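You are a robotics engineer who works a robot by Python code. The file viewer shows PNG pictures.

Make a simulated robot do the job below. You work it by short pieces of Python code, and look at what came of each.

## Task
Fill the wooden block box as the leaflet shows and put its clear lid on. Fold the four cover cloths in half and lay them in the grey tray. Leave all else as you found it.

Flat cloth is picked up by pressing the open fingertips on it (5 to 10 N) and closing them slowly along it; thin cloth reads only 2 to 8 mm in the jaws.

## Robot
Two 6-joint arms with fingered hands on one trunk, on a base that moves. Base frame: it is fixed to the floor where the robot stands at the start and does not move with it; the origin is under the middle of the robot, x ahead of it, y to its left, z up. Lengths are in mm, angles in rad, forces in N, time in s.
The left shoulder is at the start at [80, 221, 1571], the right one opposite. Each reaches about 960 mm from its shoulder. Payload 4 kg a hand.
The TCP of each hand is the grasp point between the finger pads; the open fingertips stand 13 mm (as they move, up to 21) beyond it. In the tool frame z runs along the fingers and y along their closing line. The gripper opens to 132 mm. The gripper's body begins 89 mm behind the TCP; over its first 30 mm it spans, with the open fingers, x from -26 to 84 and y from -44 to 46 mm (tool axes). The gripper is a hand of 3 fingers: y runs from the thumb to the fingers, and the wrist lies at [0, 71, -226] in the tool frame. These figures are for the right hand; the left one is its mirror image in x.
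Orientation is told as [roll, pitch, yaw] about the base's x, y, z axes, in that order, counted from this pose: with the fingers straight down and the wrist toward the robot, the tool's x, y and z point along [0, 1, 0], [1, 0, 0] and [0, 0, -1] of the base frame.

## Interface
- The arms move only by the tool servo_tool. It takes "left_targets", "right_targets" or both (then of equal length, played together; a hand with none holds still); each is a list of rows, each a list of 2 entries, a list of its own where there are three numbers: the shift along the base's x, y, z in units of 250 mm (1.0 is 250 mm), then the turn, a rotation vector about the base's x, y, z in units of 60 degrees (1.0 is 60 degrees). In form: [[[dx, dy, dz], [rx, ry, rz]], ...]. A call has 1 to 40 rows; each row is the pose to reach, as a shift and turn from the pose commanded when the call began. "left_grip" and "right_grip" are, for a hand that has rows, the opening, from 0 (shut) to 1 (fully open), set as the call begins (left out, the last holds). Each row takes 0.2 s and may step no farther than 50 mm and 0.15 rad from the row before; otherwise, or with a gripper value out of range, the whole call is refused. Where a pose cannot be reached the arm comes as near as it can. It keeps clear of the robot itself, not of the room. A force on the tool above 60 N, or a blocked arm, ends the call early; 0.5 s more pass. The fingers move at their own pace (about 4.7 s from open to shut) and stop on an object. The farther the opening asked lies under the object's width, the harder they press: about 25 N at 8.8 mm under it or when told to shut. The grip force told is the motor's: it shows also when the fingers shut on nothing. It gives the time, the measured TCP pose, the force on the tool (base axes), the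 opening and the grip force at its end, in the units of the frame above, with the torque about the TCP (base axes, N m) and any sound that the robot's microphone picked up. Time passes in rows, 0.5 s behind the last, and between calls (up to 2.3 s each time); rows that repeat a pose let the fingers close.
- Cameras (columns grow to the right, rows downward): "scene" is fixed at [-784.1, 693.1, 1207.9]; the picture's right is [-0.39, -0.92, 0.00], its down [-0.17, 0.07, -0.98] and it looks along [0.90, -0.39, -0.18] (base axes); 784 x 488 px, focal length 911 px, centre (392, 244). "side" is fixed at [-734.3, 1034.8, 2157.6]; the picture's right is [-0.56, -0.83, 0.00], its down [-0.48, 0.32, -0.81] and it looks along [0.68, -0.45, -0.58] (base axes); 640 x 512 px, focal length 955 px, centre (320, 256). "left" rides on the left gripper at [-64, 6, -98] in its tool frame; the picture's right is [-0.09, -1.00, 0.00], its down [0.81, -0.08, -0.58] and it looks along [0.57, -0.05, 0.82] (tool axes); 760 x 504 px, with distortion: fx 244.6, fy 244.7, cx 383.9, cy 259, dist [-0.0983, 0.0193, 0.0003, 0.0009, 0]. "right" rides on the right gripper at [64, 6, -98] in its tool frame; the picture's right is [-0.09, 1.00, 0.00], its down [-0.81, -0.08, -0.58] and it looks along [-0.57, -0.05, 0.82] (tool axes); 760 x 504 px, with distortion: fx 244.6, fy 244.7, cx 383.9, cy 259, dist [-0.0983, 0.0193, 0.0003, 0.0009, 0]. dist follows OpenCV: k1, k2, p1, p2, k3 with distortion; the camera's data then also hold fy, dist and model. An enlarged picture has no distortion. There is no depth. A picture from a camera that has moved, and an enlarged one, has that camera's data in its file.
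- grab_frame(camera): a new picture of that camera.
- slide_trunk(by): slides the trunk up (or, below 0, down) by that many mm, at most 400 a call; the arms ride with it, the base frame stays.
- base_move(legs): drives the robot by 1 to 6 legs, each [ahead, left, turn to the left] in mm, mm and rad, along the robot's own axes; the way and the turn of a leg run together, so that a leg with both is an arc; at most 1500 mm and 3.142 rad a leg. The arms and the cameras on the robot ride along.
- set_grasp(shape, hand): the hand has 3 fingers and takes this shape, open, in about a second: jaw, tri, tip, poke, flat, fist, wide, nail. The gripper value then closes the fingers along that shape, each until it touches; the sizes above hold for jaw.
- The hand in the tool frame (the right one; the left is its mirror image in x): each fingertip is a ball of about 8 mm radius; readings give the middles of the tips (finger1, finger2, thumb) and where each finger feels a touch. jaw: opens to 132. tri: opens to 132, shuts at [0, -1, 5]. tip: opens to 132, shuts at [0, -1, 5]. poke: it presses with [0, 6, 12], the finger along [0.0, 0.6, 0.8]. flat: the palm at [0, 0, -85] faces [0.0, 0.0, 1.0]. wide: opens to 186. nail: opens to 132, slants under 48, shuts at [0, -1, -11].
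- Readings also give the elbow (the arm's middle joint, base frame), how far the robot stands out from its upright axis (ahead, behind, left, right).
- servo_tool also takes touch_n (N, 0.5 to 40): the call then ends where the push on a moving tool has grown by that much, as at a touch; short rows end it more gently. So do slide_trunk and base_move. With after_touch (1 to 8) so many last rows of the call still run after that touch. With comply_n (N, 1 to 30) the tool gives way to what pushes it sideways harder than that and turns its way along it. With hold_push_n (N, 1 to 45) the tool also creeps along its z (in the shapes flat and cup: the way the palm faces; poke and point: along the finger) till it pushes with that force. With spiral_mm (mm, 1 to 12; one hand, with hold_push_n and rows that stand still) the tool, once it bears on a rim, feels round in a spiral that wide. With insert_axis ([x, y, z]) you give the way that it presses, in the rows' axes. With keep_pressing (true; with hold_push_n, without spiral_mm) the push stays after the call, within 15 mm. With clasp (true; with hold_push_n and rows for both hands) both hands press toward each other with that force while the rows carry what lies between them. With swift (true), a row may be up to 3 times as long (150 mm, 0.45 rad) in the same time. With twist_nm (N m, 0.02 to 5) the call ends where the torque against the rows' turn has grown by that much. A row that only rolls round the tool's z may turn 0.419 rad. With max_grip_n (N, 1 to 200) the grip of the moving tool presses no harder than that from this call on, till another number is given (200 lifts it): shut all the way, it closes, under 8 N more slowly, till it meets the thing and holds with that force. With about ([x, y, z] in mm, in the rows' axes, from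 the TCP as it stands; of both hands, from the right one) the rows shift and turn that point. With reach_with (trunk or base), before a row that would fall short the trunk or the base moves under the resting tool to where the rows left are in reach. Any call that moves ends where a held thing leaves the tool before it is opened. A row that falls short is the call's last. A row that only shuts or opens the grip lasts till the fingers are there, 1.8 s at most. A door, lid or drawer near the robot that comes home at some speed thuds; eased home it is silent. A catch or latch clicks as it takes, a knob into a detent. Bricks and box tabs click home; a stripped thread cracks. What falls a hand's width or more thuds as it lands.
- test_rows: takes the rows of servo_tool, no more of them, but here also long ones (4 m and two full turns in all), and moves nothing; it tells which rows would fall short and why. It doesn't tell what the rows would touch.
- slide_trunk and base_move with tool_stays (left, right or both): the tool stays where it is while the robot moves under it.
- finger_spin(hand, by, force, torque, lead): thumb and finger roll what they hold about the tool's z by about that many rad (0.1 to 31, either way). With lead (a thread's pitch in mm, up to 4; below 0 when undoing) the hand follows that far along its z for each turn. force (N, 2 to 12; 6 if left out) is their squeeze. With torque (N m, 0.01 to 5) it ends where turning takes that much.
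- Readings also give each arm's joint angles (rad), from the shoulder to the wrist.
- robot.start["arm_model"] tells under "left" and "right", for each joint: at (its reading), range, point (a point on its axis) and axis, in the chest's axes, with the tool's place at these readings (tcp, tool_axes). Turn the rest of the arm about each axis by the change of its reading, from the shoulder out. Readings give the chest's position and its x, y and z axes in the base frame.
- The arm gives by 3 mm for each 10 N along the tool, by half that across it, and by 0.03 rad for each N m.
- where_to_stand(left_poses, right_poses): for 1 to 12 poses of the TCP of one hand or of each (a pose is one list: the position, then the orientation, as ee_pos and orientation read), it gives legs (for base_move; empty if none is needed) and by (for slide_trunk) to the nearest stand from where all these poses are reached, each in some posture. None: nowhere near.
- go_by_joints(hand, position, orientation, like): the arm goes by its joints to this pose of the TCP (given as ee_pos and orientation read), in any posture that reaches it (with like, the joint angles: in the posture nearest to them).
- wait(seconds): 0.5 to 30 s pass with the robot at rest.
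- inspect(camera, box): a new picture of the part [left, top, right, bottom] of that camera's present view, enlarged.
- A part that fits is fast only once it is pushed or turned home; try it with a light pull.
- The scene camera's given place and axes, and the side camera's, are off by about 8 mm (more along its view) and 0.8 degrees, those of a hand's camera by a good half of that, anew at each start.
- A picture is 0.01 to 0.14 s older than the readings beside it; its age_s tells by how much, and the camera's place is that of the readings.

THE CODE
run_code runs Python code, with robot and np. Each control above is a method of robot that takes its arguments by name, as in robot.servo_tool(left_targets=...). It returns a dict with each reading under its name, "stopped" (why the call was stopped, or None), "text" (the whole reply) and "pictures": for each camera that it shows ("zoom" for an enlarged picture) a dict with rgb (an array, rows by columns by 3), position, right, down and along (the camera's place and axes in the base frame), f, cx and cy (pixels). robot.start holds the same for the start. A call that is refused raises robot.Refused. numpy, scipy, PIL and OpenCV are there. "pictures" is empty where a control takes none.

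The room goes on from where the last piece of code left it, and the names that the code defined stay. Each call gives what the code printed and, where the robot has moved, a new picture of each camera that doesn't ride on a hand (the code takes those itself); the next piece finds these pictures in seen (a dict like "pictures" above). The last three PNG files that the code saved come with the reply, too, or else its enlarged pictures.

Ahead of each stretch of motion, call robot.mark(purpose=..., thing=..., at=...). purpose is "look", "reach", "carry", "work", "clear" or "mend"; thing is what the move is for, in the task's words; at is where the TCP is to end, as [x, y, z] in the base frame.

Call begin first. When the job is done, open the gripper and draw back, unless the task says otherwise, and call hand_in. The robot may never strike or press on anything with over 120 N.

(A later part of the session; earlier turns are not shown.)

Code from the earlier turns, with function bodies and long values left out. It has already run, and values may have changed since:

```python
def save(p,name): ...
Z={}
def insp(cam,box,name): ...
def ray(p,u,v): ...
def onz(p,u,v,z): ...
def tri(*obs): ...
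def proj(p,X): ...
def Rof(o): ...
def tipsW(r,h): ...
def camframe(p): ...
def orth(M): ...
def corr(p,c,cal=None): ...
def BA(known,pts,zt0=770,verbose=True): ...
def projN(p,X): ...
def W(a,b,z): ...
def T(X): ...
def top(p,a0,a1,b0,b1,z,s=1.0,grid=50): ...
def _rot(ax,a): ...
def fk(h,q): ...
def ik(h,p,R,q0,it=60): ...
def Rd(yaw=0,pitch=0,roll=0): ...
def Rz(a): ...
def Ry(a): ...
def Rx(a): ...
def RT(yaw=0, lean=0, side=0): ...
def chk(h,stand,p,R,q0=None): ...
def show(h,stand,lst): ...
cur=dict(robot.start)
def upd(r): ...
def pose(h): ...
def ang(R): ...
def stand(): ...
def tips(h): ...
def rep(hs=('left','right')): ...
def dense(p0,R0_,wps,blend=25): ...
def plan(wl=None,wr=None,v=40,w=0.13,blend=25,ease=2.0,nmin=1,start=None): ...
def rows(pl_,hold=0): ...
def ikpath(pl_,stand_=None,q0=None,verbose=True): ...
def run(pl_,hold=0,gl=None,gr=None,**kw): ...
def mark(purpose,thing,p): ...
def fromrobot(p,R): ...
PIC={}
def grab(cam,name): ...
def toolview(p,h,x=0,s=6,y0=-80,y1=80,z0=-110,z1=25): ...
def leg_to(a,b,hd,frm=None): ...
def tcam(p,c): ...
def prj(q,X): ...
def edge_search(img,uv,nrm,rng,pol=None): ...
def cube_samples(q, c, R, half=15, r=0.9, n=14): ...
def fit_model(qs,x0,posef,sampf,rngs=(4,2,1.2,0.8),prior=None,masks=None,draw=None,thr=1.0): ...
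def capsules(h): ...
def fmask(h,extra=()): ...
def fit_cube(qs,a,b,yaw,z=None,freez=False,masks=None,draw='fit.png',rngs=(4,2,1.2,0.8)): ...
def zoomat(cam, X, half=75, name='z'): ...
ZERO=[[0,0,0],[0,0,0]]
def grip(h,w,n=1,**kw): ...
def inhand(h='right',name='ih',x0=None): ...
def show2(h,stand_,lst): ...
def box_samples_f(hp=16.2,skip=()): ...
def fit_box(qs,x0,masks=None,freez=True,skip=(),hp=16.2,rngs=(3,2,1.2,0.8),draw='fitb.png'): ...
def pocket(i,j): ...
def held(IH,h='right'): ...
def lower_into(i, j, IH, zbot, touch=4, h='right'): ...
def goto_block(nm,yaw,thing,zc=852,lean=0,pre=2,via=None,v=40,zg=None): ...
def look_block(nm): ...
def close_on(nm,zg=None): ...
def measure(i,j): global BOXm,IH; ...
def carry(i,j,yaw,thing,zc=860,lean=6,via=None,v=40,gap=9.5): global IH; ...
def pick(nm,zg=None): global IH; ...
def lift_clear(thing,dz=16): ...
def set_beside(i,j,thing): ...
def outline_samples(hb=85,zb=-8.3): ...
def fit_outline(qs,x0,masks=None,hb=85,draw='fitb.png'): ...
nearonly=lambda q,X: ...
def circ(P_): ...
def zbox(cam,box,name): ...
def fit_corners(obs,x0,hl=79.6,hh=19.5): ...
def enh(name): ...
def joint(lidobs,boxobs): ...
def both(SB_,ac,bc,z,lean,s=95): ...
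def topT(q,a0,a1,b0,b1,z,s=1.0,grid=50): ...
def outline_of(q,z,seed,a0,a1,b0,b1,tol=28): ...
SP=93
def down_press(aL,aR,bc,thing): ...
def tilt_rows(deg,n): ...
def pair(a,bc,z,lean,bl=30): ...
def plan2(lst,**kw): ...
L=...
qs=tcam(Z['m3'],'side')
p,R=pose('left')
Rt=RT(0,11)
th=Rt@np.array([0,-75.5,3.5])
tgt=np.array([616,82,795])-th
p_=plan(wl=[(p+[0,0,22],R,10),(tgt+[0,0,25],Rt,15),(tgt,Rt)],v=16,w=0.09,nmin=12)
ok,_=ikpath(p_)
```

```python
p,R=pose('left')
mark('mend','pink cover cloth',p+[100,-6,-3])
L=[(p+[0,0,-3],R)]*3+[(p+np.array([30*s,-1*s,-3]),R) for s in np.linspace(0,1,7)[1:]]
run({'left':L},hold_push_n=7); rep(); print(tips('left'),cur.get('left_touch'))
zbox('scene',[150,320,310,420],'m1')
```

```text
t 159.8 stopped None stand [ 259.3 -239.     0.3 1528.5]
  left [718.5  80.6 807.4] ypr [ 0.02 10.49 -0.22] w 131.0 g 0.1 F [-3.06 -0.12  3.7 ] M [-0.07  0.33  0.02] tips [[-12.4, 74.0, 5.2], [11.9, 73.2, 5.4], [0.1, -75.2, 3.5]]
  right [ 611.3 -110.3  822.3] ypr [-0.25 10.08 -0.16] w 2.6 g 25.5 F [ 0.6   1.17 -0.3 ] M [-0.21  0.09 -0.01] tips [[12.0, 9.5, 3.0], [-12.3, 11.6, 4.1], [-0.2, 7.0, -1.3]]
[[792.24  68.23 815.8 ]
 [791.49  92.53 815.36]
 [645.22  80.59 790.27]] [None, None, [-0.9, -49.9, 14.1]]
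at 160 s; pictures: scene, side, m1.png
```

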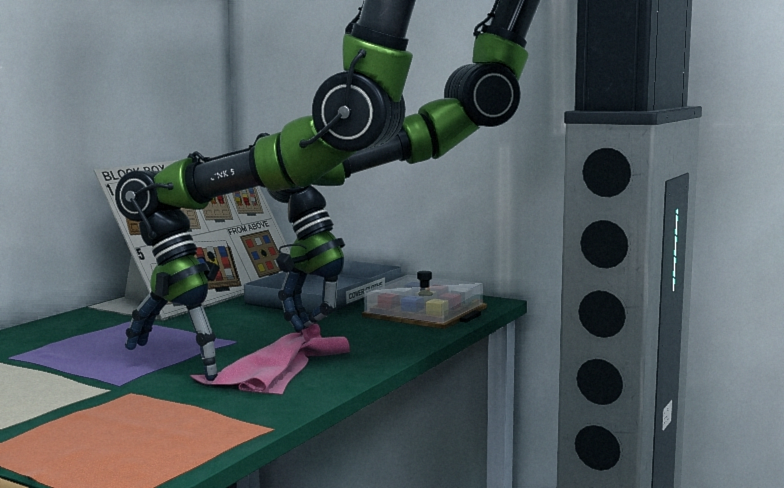

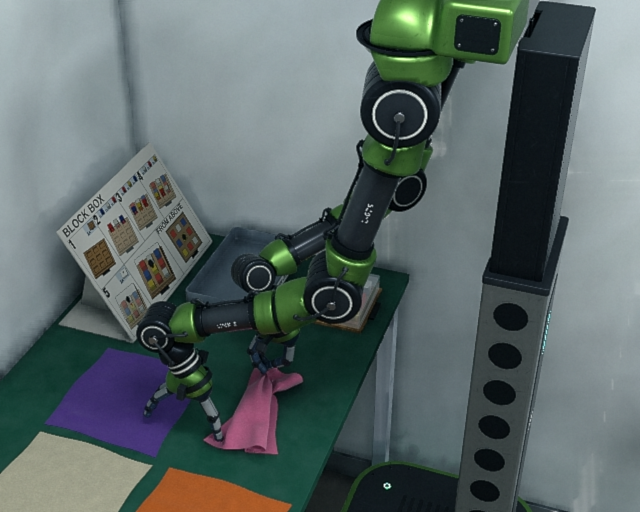

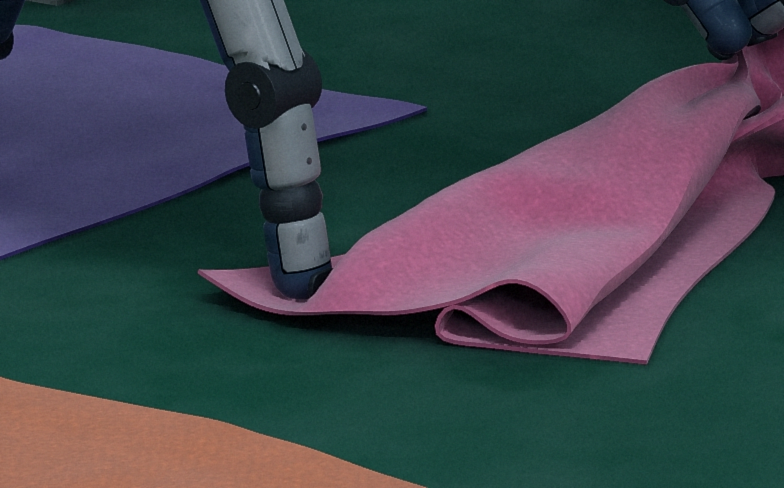

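```python
p,R=pose('left')
L=[(p+np.array([73*s,-8*s,0]),R) for s in np.linspace(0,1,12)[1:]]
ikpath({'left':L})
run({'left':L},hold_push_n=6); rep(); print(tips('left'))
zbox('scene',[140,300,370,435],'m1'); zbox('side',[160,350,330,486],'m3')
```

```text
left 11 rows; max err 0.0 min marg 0.20 maxdq 0.04 min b of arm 7 end q [ 0.18  0.41  0.79 -0.09 -1.71 -0.18] 
t 162.8 stopped None stand [ 259.5 -239.     0.3 1528.5]
  left [793.3  72.8 808.6] ypr [ 0.02 11.29 -0.16] w 130.3 g 0.0 F [-0.54  0.27 -0.1 ] M [-0.08 -0.09  0.01] tips [[-12.4, 74.0, 5.2], [11.9, 73.2, 5.4], [0.1, -75.2, 3.5]]
  right [ 611.6 -110.1  822.2] ypr [-0.25 10.08 -0.16] w 2.6 g 25.6 F [ 0.68  1.11 -0.2 ] M [-0.19  0.11 -0.01] tips [[12.0, 9.5, 3.0], [-12.3, 11.6, 4.1], [-0.2, 7.0, -1.3]]
[[866.86  60.48 818.02]
 [866.1   84.78 817.6 ]
 [720.21  72.84 790.45]]
at 163 s; pictures: scene, side, m1.png, m3.png
```

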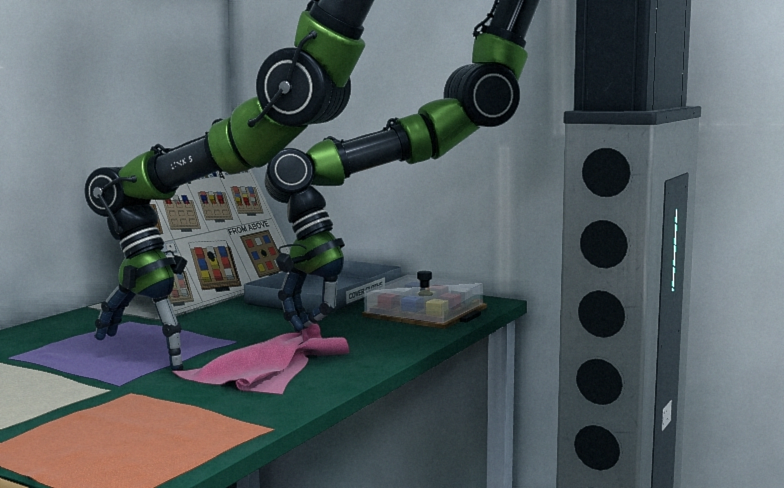

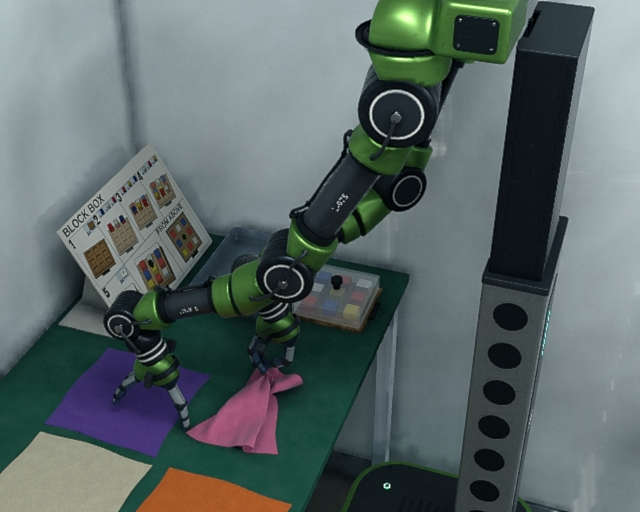

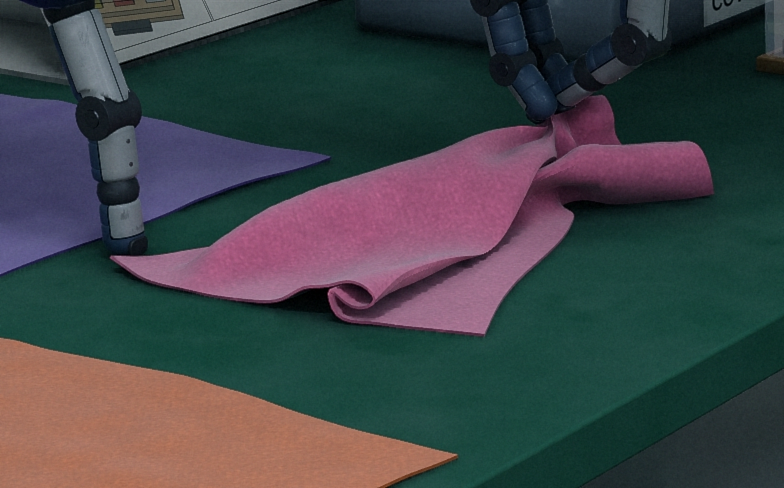

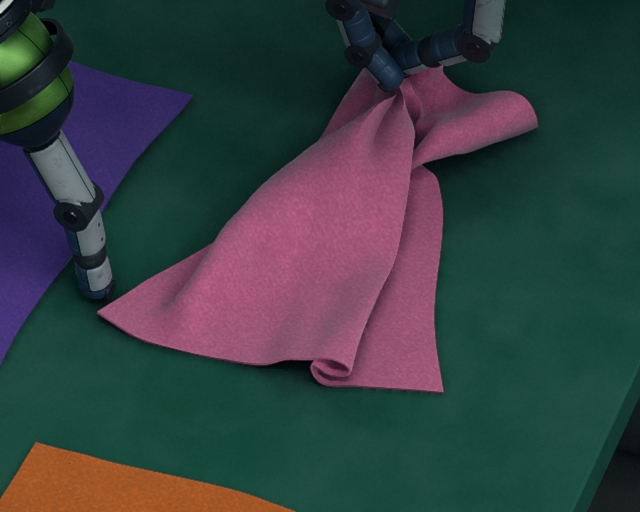

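```python
qs=tcam(Z['m3'],'side'); qc=tcam(Z['m1'],'scene')
print('far',tri((qs,98,313),(qc,110,257)),'nose',tri((qs,352,366),(qc,375,295)),'inner',tri((qs,312,372),(qc,329,298)),'near',onz(qs,443,392,784), 'edge',onz(qs,260,365,784))
p,R=pose('left')
Rt=RT(20,14); th=Rt@np.array([0,-75.5,3.5]); print(th)
tgt=np.array([545,63,794])-th; print(tgt)
p_=plan(wl=[(p+[-3,0,30],R,15),(tgt+[0,0,35],Rt,18),(tgt,Rt)],v=32,w=0.1); ok,_=ikpath(p_); assert ok
t=robot.test_rows(**rows(p_))['text']; print(t); assert 'short' not in t
mark('mend','pink cover cloth',tgt)
run(p_); rep(['left']); print(tips('left'))
zbox('scene',[170,300,370,425],'m1')
```

```text
far (array([711.5 ,  90.67, 788.8 ]), [0.2, 0.2]) nose (array([568.87,  85.68, 794.82]), [0.6, 0.6]) inner (array([587.18,  93.82, 792.54]), [0.1, 0.1]) near [521.8   76.54 784.  ] edge [618.2   91.33 784.  ]
[-67.99 -25.82 -20.56]
[612.99  88.82 814.56]
left 10 rows; max err 0.0 min marg 0.05 maxdq 0.15 min b of arm -27 end q [ 0.43 -0.14  1.52  0.03 -1.85 -0.11] 
every row is in reach
left fingertips at the last pose, as now bent (base frame): [[494.0, 486.0, 828.0], [473.0, 499.0, 826.0], [403.0, 372.0, 794.0]]
t 165.4 stopped None stand [ 259.5 -239.     0.3 1528.5]
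  left [612.4  88.5 815.3] ypr [19.75 13.91 -0.21] w 131.0 g 0.0 F [-0.34 -0.12  0.3 ] M [-0.01 -0.06  0.04] tips [[-12.4, 74.0, 5.2], [11.9, 73.2, 5.4], [0.1, -75.2, 3.5]]
[[685.32 101.92 827.96]
 [676.67 124.51 825.53]
 [544.51  63.16 794.97]]
at 165 s; pictures: scene, side, m1.png
```

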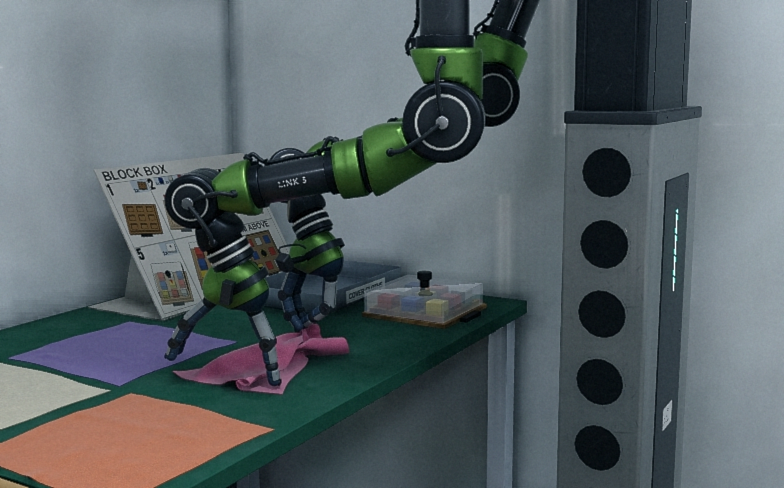

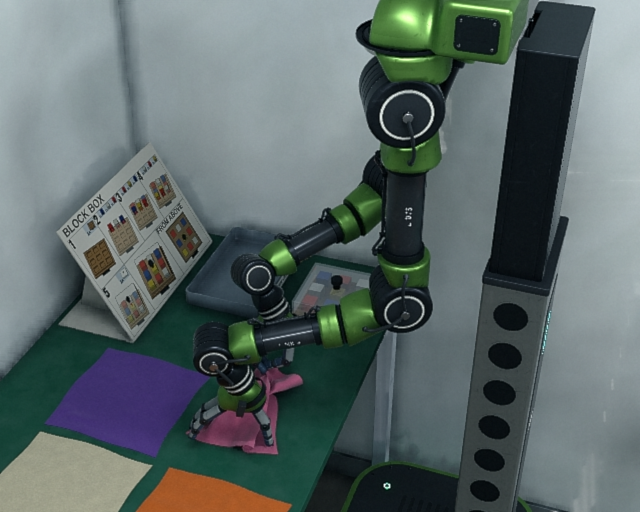

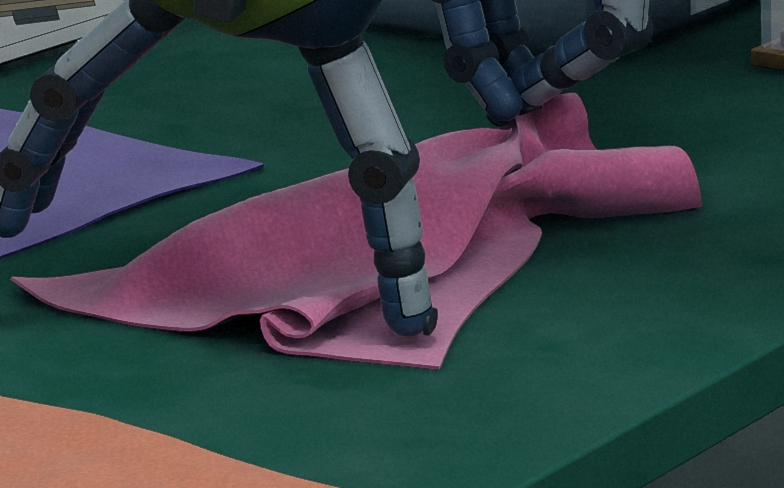

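```python
p,R=pose('left')
mark('mend','pink cover cloth',p+[-55,-10,-4])
L=[(p+[0,0,-4],R)]*3+[(p+np.array([-55*s,-10*s,-4]),R) for s in np.linspace(0,1,12)[1:]]
ikpath({'left':L})
run({'left':L},hold_push_n=7); rep(); print(tips('left'))
zbox('scene',[160,300,380,435],'m1'); zbox('side',[170,350,340,486],'m3'); grab('left','c1l')
```

```text
left 14 rows; max err 0.0 min marg 0.16 maxdq 0.02 min b of arm -49 end q [ 0.48 -0.28  1.63  0.   -1.83 -0.17] 
t 168.8 stopped None stand [ 259.5 -239.     0.3 1528.5]
  left [564.   79.8 809. ] ypr [20.37 13.47 -0.35] w 130.3 g 0.0 F [ 8.99  0.63 14.1 ] M [-0.32  0.56  0.24] tips [[-12.4, 74.0, 5.2], [11.9, 73.2, 5.4], [0.2, -72.9, 5.3]]
  right [ 611.7 -110.6  822.2] ypr [-0.25 10.08 -0.16] w 2.6 g 24.8 F [ 0.85  0.99 -0.3 ] M [-0.17  0.15 -0.01] tips [[12.0, 9.5, 3.0], [-12.3, 11.6, 4.1], [-0.2, 7.0, -1.3]]
[[636.89  94.05 821.02]
 [627.99 116.54 818.55]
 [498.73  54.53 788.06]]
at 169 s; pictures: scene, side, m1.png, m3.png, c1l.png
```

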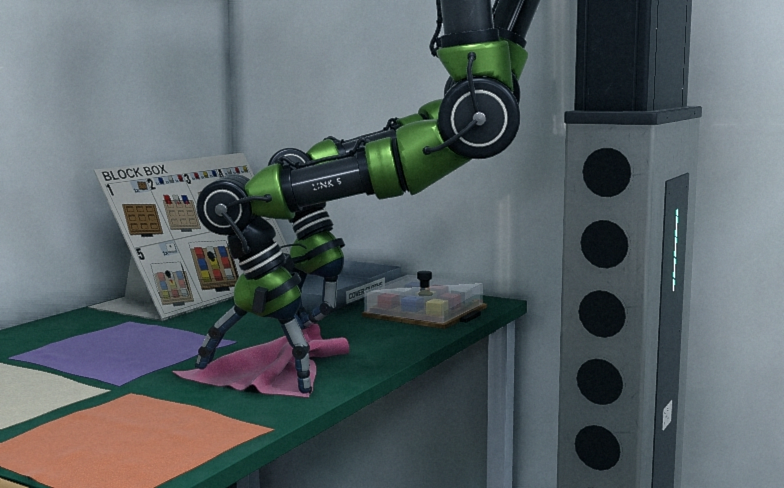

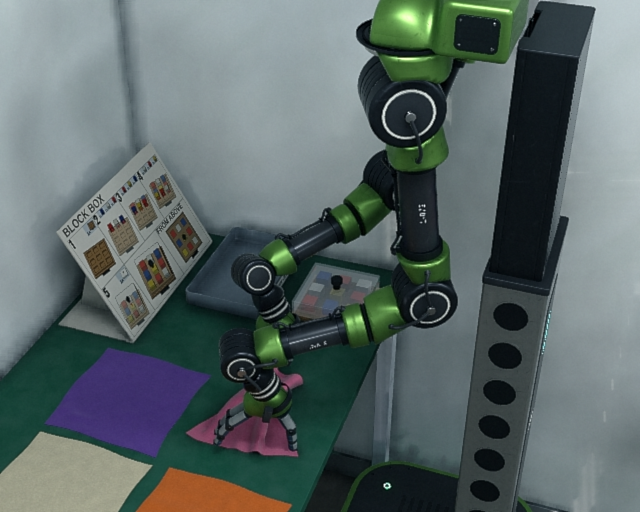

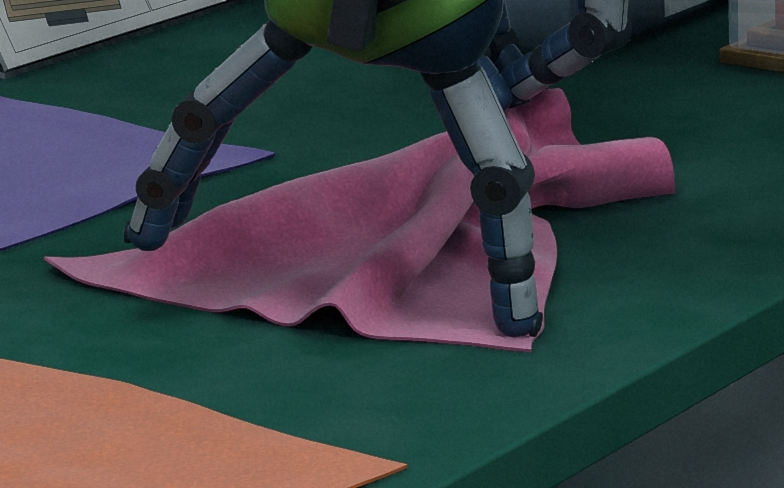

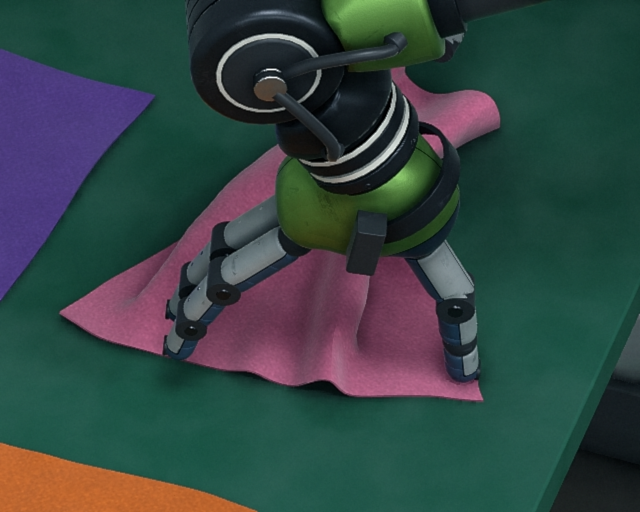

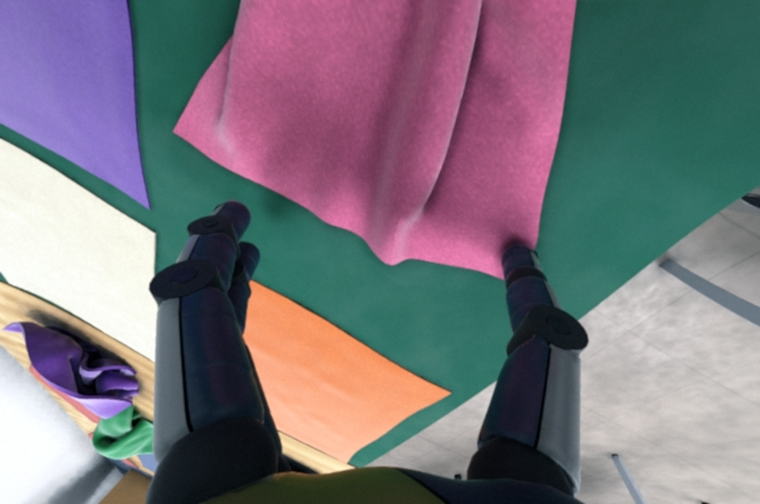

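```python
qs=tcam(Z['m3'],'side'); qc=tcam(Z['m1'],'scene')
E=[tri((qs,60,313),(qc,44,258))[0],onz(qc,150,298,785),onz(qc,215,309,784),tri((qs,247,372),(qc,244,306))[0],onz(qc,287,324,784),tri((qs,325,381),(qc,332,303))[0],onz(qc,365,336,784),tri((qs,483,401),(qc,532,349))[0]]
E=np.array(E); print(E); s=np.concatenate([[0],np.cumsum(np.linalg.norm(np.diff(E,axis=0),axis=1))]); print(s)
for d in (-57,0,57): print(d,[np.interp(s[-1]/2+d,s,E[:,k]).round(1) for k in range(3)])
```

```text
[[711.78  90.37 788.47]
 [646.43  98.89 785.  ]
 [616.94  93.89 784.  ]
 [602.37  93.98 787.55]
 [580.65  93.34 784.  ]
 [558.53  93.21 796.03]
 [545.49  89.   784.  ]
 [481.96  67.98 783.43]]
[  0.    66.    95.92 110.92 132.94 158.13 176.36 243.28]
-57 [np.float64(647.8), np.float64(98.7), np.float64(785.1)]
0 [np.float64(591.8), np.float64(93.7), np.float64(785.8)]
57 [np.float64(543.3), np.float64(88.3), np.float64(784.0)]
at 169 s; pictures: none, as the robot has not moved
```

```python
p,R=pose('left')
tgt=np.array([595.3,73.5,801]); Rt=RT(6,0.8)
p_=plan(wl=[(p+[2,1,24],R,10),(tgt+[0,0,22],RT(6,6),12),(tgt+[0,0,4],Rt)],v=12,w=0.06,nmin=10); ok,_=ikpath(p_); assert ok
t=robot.test_rows(**rows(p_))['text']; print(t); assert 'short' not in t
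mark('mend','pink cover cloth',(595.3,73.5,796))
run(p_,gl=82); rep(['left'])
p,R=pose('left')
run({'left':[(tgt+[0,0,-2],Rt)]*5},hold_push_n=8); rep(); print(tips('left'))
zbox('scene',[170,300,370,425],'m1')
```

```text
left 11 rows; max err 0.0 min marg 0.01 maxdq 0.07 min b of arm -46 end q [ 0.29 -0.06  1.38 -0.13 -2.   -0.2 ] 
every row is in reach
left fingertips at the last pose, as now bent (base frame): [[498.0, 446.0, 796.0], [482.0, 464.0, 796.0], [380.0, 358.0, 792.0]]
t 171.5 stopped None stand [ 259.4 -238.9    0.3 1528.5]
  left [590.2  72.1 799.6] ypr [5.39 1.3  0.24] w 82.6 g 0.1 F [0.27 0.54 0.2 ] M [-0.08  0.02  0.02] tips [[-12.0, 48.9, 5.4], [11.6, 49.4, 5.1], [0.2, -50.7, 3.8]]
t 172.9 stopped None stand [ 259.4 -238.9    0.3 1528.6]
  left [596.1  74.2 795. ] ypr [5.84 0.51 0.05] w 82.2 g 0.0 F [-1.55  2.12  9.1 ] M [-0.15  0.11  0.  ] tips [[-12.0, 48.9, 5.4], [11.7, 47.5, 4.7], [0.0, -50.8, 4.6]]
  right [ 611.3 -110.4  822.2] ypr [-0.25 10.08 -0.16] w 2.6 g 24.8 F [ 0.75  0.69 -0.6 ] M [-0.12  0.11 -0.02] tips [[12.0, 9.5, 3.0], [-12.3, 11.6, 4.1], [-0.2, 7.0, -1.3]]
[[646.04  67.21 790.04]
 [642.23  90.65 790.73]
 [545.64  69.   789.94]]
at 173 s; pictures: scene, side, m1.png
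```

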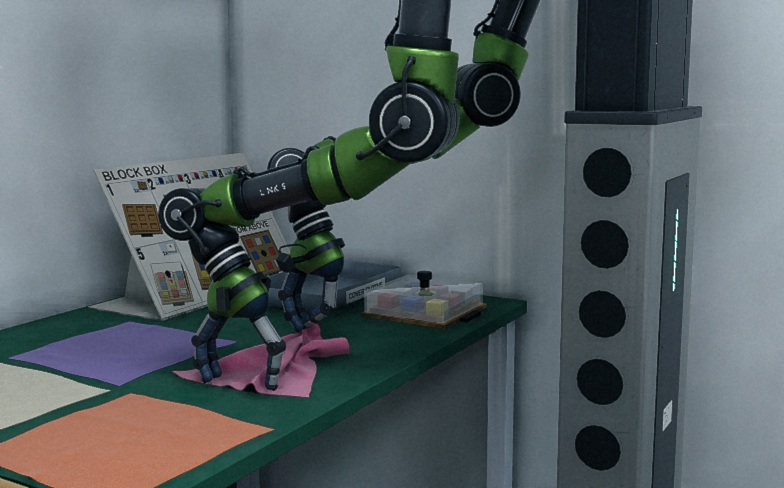

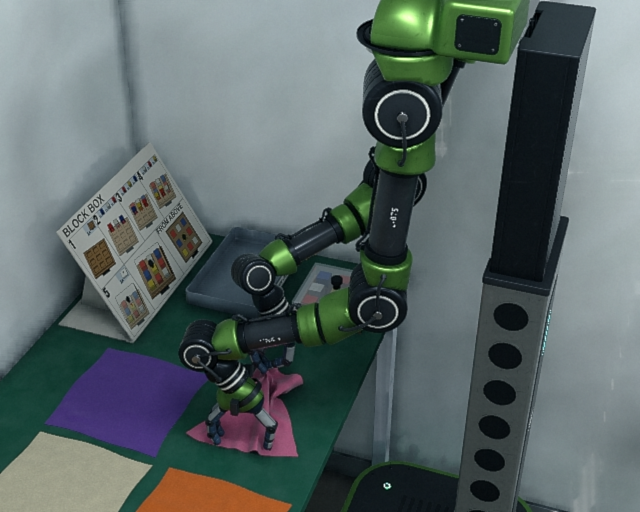

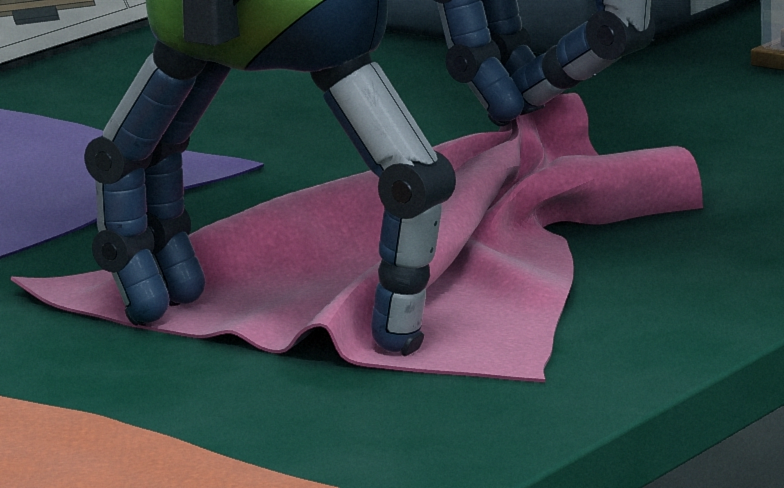

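```python
mark('mend','pink cover cloth',pose('left')[0])
upd(robot.servo_tool(left_targets=[ZERO]*10,hold_push_n=8,left_grip=30/132)); rep(['left']); print(tips('left'))
zbox('scene',[170,300,370,425],'m1'); grab('left','c1l')
```

```text
t 176.1 stopped None stand [ 259.4 -238.9    0.3 1528.5]
  left [597.9  74.5 794.3] ypr [ 5.84  0.92 -0.02] w 13.6 g 0.7 F [1.79 1.79 8.5 ] M [-0.1   0.01  0.02] tips [[-12.6, 6.7, 5.1], [12.1, 7.9, 4.6], [-0.4, -16.9, 2.4]]
[[605.97  62.6  789.33]
 [604.64  87.29 789.8 ]
 [581.21  72.33 791.63]]
at 176 s; pictures: scene, side, m1.png, c1l.png
```

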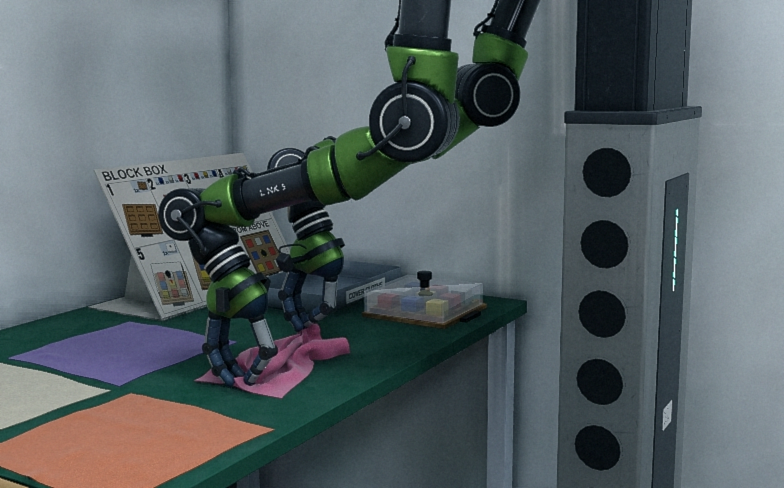

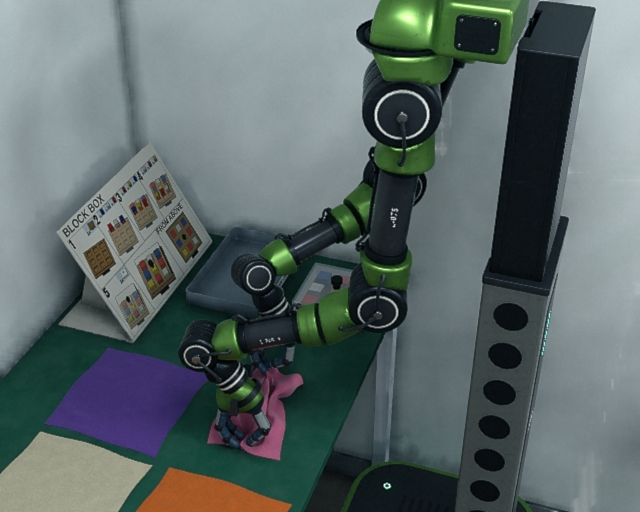

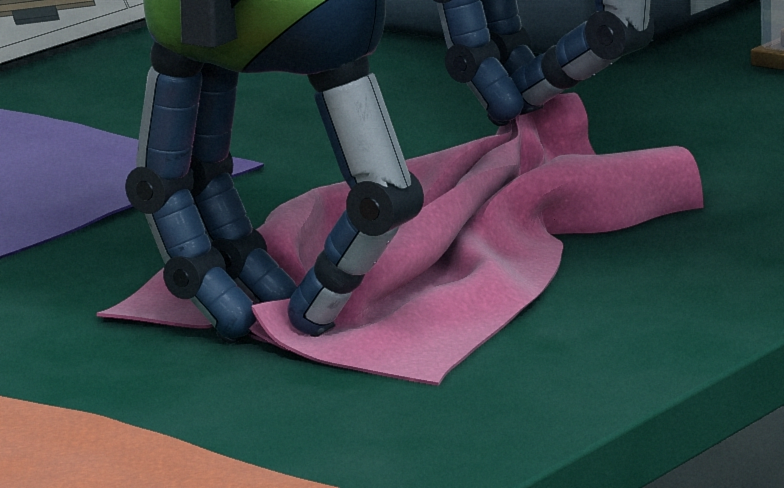

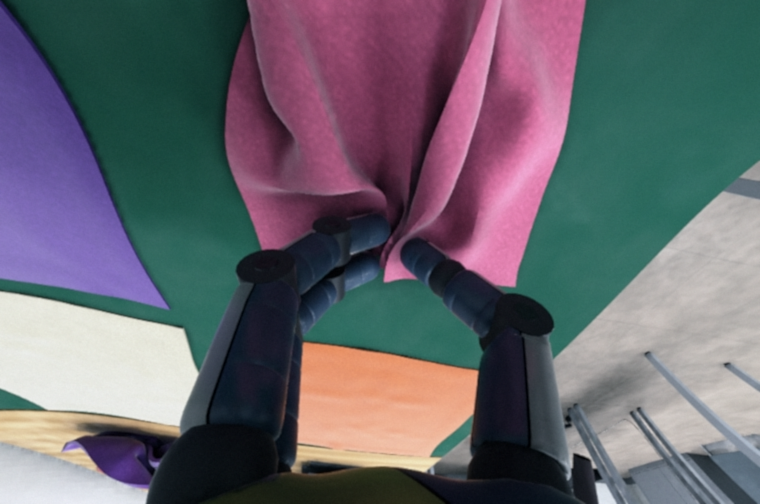

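```python
upd(robot.servo_tool(left_targets=[ZERO]*6,hold_push_n=6,left_grip=0,max_grip_n=25)); rep(); print(tips('left'))
zbox('scene',[185,335,305,410],'m1'); zbox('left',[300,170,480,320],'m2'); enh('m1'); enh('m2')
```

```text
t 177.7 stopped None stand [ 259.3 -239.     0.3 1528.5]
  left [596.3  73.9 793.2] ypr [ 5.84  0.82 -0.15] w 10.3 g 25.2 F [0.45 0.79 5.5 ] M [-0.13  0.07  0.02] tips [[-11.8, 2.2, 3.1], [12.3, 1.6, 2.5], [-0.6, -12.7, 0.7]]
  right [ 611.4 -110.5  822.2] ypr [-0.25 10.08 -0.16] w 2.6 g 25.0 F [ 0.43  0.93 -0.2 ] M [-0.15  0.06  0.01] tips [[12.0, 9.5, 3.0], [-12.3, 11.6, 4.1], [-0.2, 7.0, -1.3]]
[[599.75  62.39 790.18]
 [596.69  86.3  790.67]
 [583.75  72.02 792.32]]
at 178 s; pictures: scene, side, m1.png, m2.png
```

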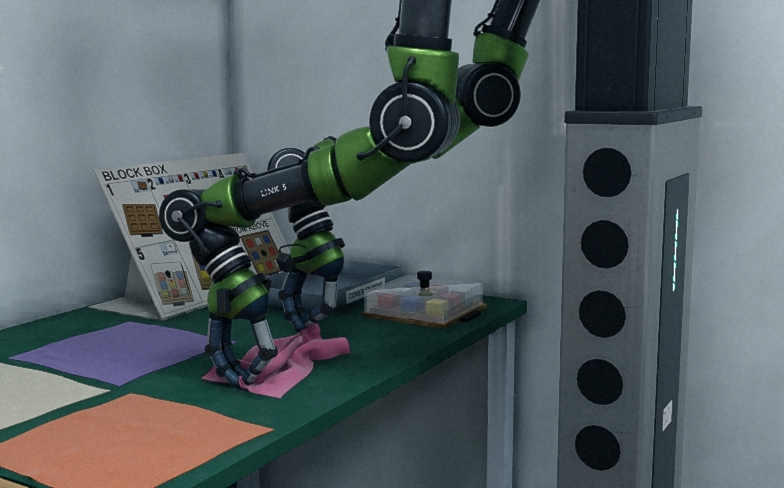

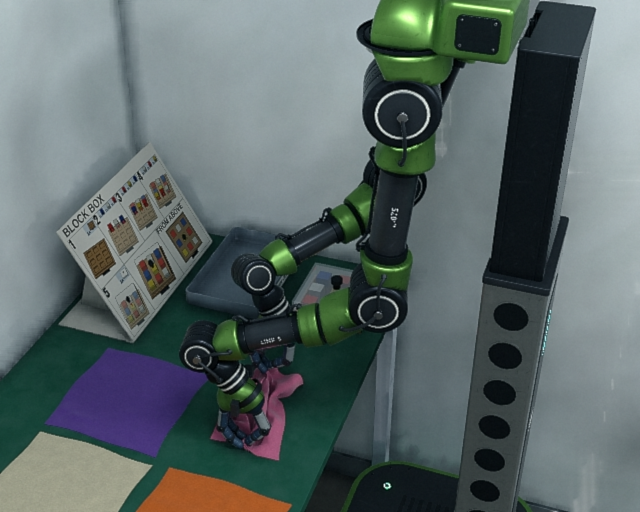

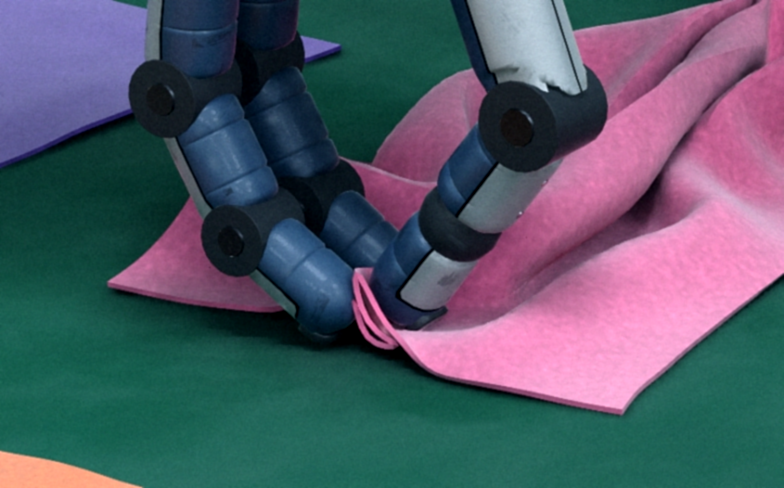

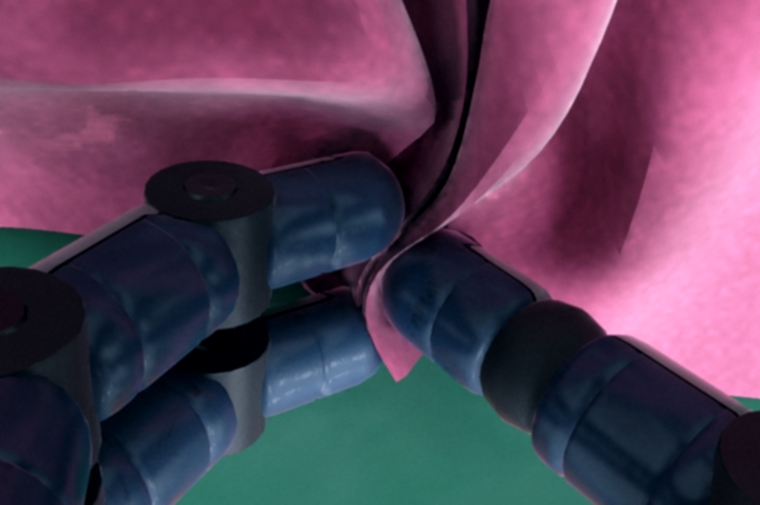

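```python
mark('work','pink cover cloth',(615,-113,935))
p_=plan(wl=[((600,74,830),RT(4,9),10),((625,74,935),RT(0,29))],wr=[((612,-112,835),RT(0,11),10),((620,-113,935),RT(0,29))],v=18,w=0.08); ok,_=ikpath(p_); assert ok
run(p_); rep()
zbox('scene',[150,240,400,420],'c1s'); grab('right','c1r'); grab('left','c1l')
```

```text
left 11 rows; max err 0.0 min marg 0.05 maxdq 0.10 min b of arm -50 end q [ 0.36 -0.34  2.03 -0.07 -1.87 -0.38] 
right 11 rows; max err 0.0 min marg 0.20 maxdq 0.09 min b of arm -399 end q [-0.98  0.09  1.61  0.17 -1.81  1.01] 
t 180.5 stopped None stand [ 259.4 -238.9    0.3 1528.5]
  left [625.   73.9 932.8] ypr [ 0.46 28.88  0.32] w 9.1 g 25.3 F [-0.82 -1.13 -0.7 ] M [ 0.11 -0.15  0.07] tips [[-11.8, 2.2, 3.1], [11.5, 1.1, 2.3], [-0.7, -12.5, 0.4]]
  right [ 620.8 -112.5  934.4] ypr [ 0.33 28.88  0.16] w 2.6 g 25.4 F [ 1.02  1.23 -0.4 ] M [-0.21  0.13 -0.08] tips [[12.0, 9.5, 3.0], [-12.3, 11.6, 4.1], [-0.2, 7.0, -1.3]]
at 181 s; pictures: scene, side, c1s.png, c1r.png, c1l.png
```

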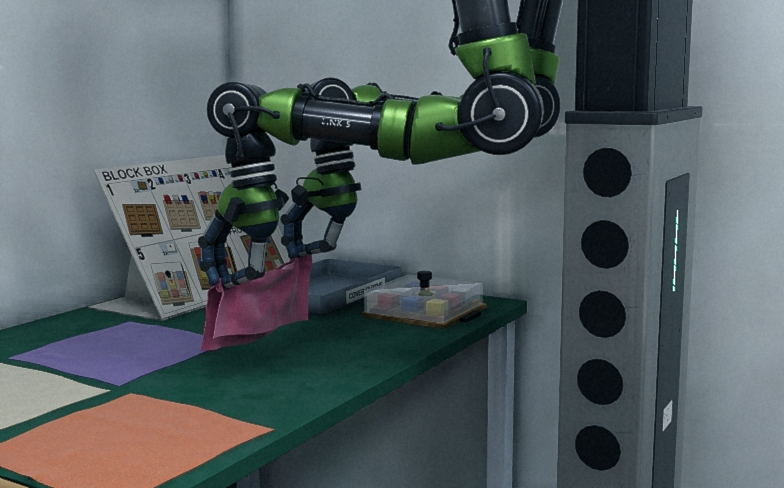

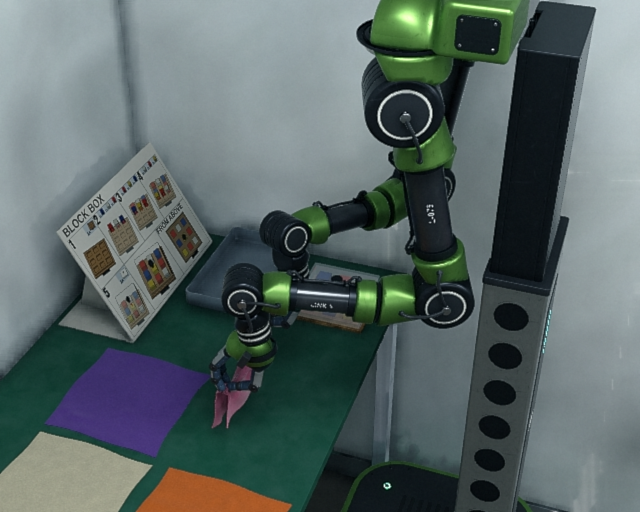

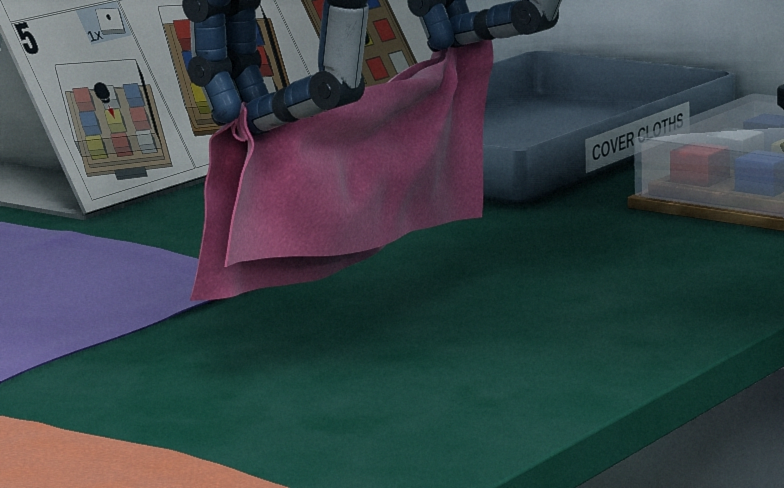

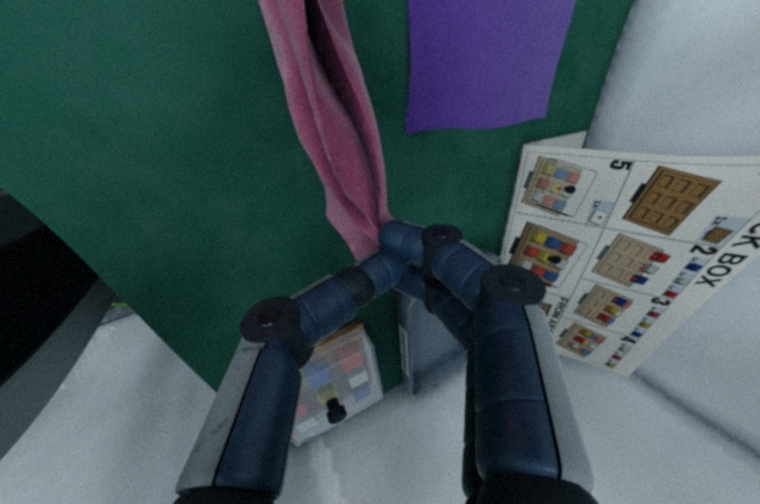

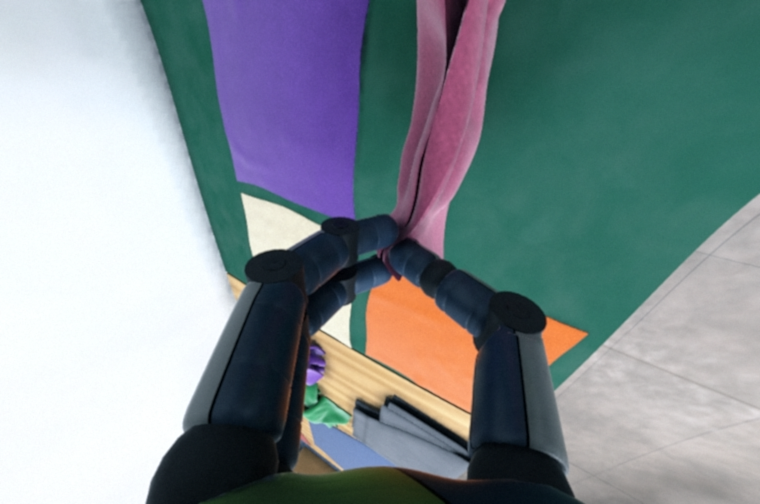

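```python
qc=tcam(Z['c1s'],'scene'); qs=zbox('side',[180,340,300,436],'m3'); qc2=zbox('scene',[185,245,335,360],'m1')
```

```text
at 181 s; pictures: m3.png, m1.png
```

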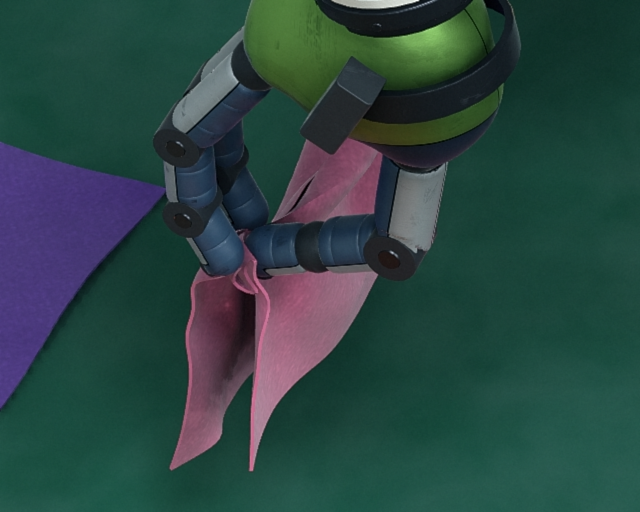

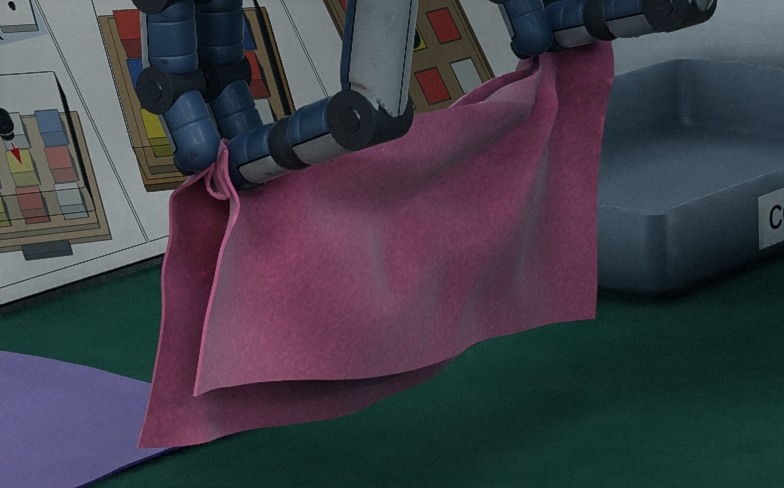

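```python
print('far L',tri((qc2,139,447),(qs,170,469)),'near L',tri((qc2,195,394),(qs,251,470)),'top',tri((qc2,224,139),(qs,246,230)))
qr_=tcam(PIC['c1r'],'right')
print('near R',tri((qc2,595,318),(qr_,328,216)))
def on_a(q,u,v,a):
    o,d=ray(q,u,v); return o+d*(a-o[0])/d[0]
for a_ in (605,620,635): print(a_,on_a(qc2,595,318,a_),on_a(qc2,613,45,a_),on_a(qc2,350,415,a_))
```

```text
far L (array([648.62,  97.37, 831.73]), [0.4, 0.4]) near L (array([608.04, 113.04, 859.93]), [0.1, 0.1]) top (array([623.94,  74.7 , 935.47]), [1.2, 1.2])
near R (array([ 627.09, -131.41,  825.1 ]), [1.2, 1.2])
605 [605.   -99.63 835.38] [ 605.   -114.98  935.58] [605.    40.6  834.59]
620 [ 620.   -119.86  828.61] [ 620.   -135.49  930.61] [620.    22.91 827.79]
635 [ 635.   -140.09  821.83] [ 635.   -156.    925.65] [635.     5.22 821.  ]
at 181 s; pictures: none, as the robot has not moved
```

```python
BT=-436
p_=plan2([(760,-150,952,33,90),(872,BT,950,35,25),(872,BT,905,33)],v=34,w=0.1); ok,_=ikpath(p_); assert ok
t=robot.test_rows(**rows(p_))['text']; print(t); assert 'short' not in t
mark('carry','pink cover cloth',(872,BT-SP,905))
run(p_); rep()
zbox('scene',[225,190,425,330],'c1s'); grab('right','c1r'); grab('left','c1l')
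```

```text
left 18 rows; max err 0.0 min marg 0.12 maxdq 0.19 min b of arm -343 end q [-0.61  0.61  0.75  0.07 -1.46  0.59] 
right 18 rows; max err 0.0 min marg 0.16 maxdq 0.10 min b of arm -529 end q [ 0.15  0.25  1.3  -0.02 -1.68 -0.15] 
every row is in reach
left fingertips at the last pose, as now bent (base frame): [[916.0, 228.0, 904.0], [901.0, 247.0, 904.0], [898.0, 230.0, 898.0]]
right fingertips at the last pose, as now bent (base frame): [[1017.0, 101.0, 908.0], [1033.0, 83.0, 909.0], [1020.0, 88.0, 911.0]]
t 186.2 stopped None stand [ 259.3 -239.     0.3 1528.5]
  left [ 871.2 -342.7  904.2] ypr [-0.18 33.4  -0.24] w 7.6 g 24.8 F [-0.71 -1.83 -0.2 ] M [ 0.21 -0.13  0.17] tips [[-10.9, 1.6, 4.2], [12.4, 1.0, 3.3], [0.2, -12.4, 0.8]]
  right [ 871.8 -530.6  905. ] ypr [ 0.05 32.89  0.27] w 2.6 g 25.5 F [ 1.65  2.26 -0.7 ] M [-0.35  0.19 -0.16] tips [[12.0, 9.5, 3.0], [-12.3, 11.6, 4.1], [-0.2, 7.0, -1.3]]
at 186 s; pictures: scene, side, c1s.png, c1r.png, c1l.png
```

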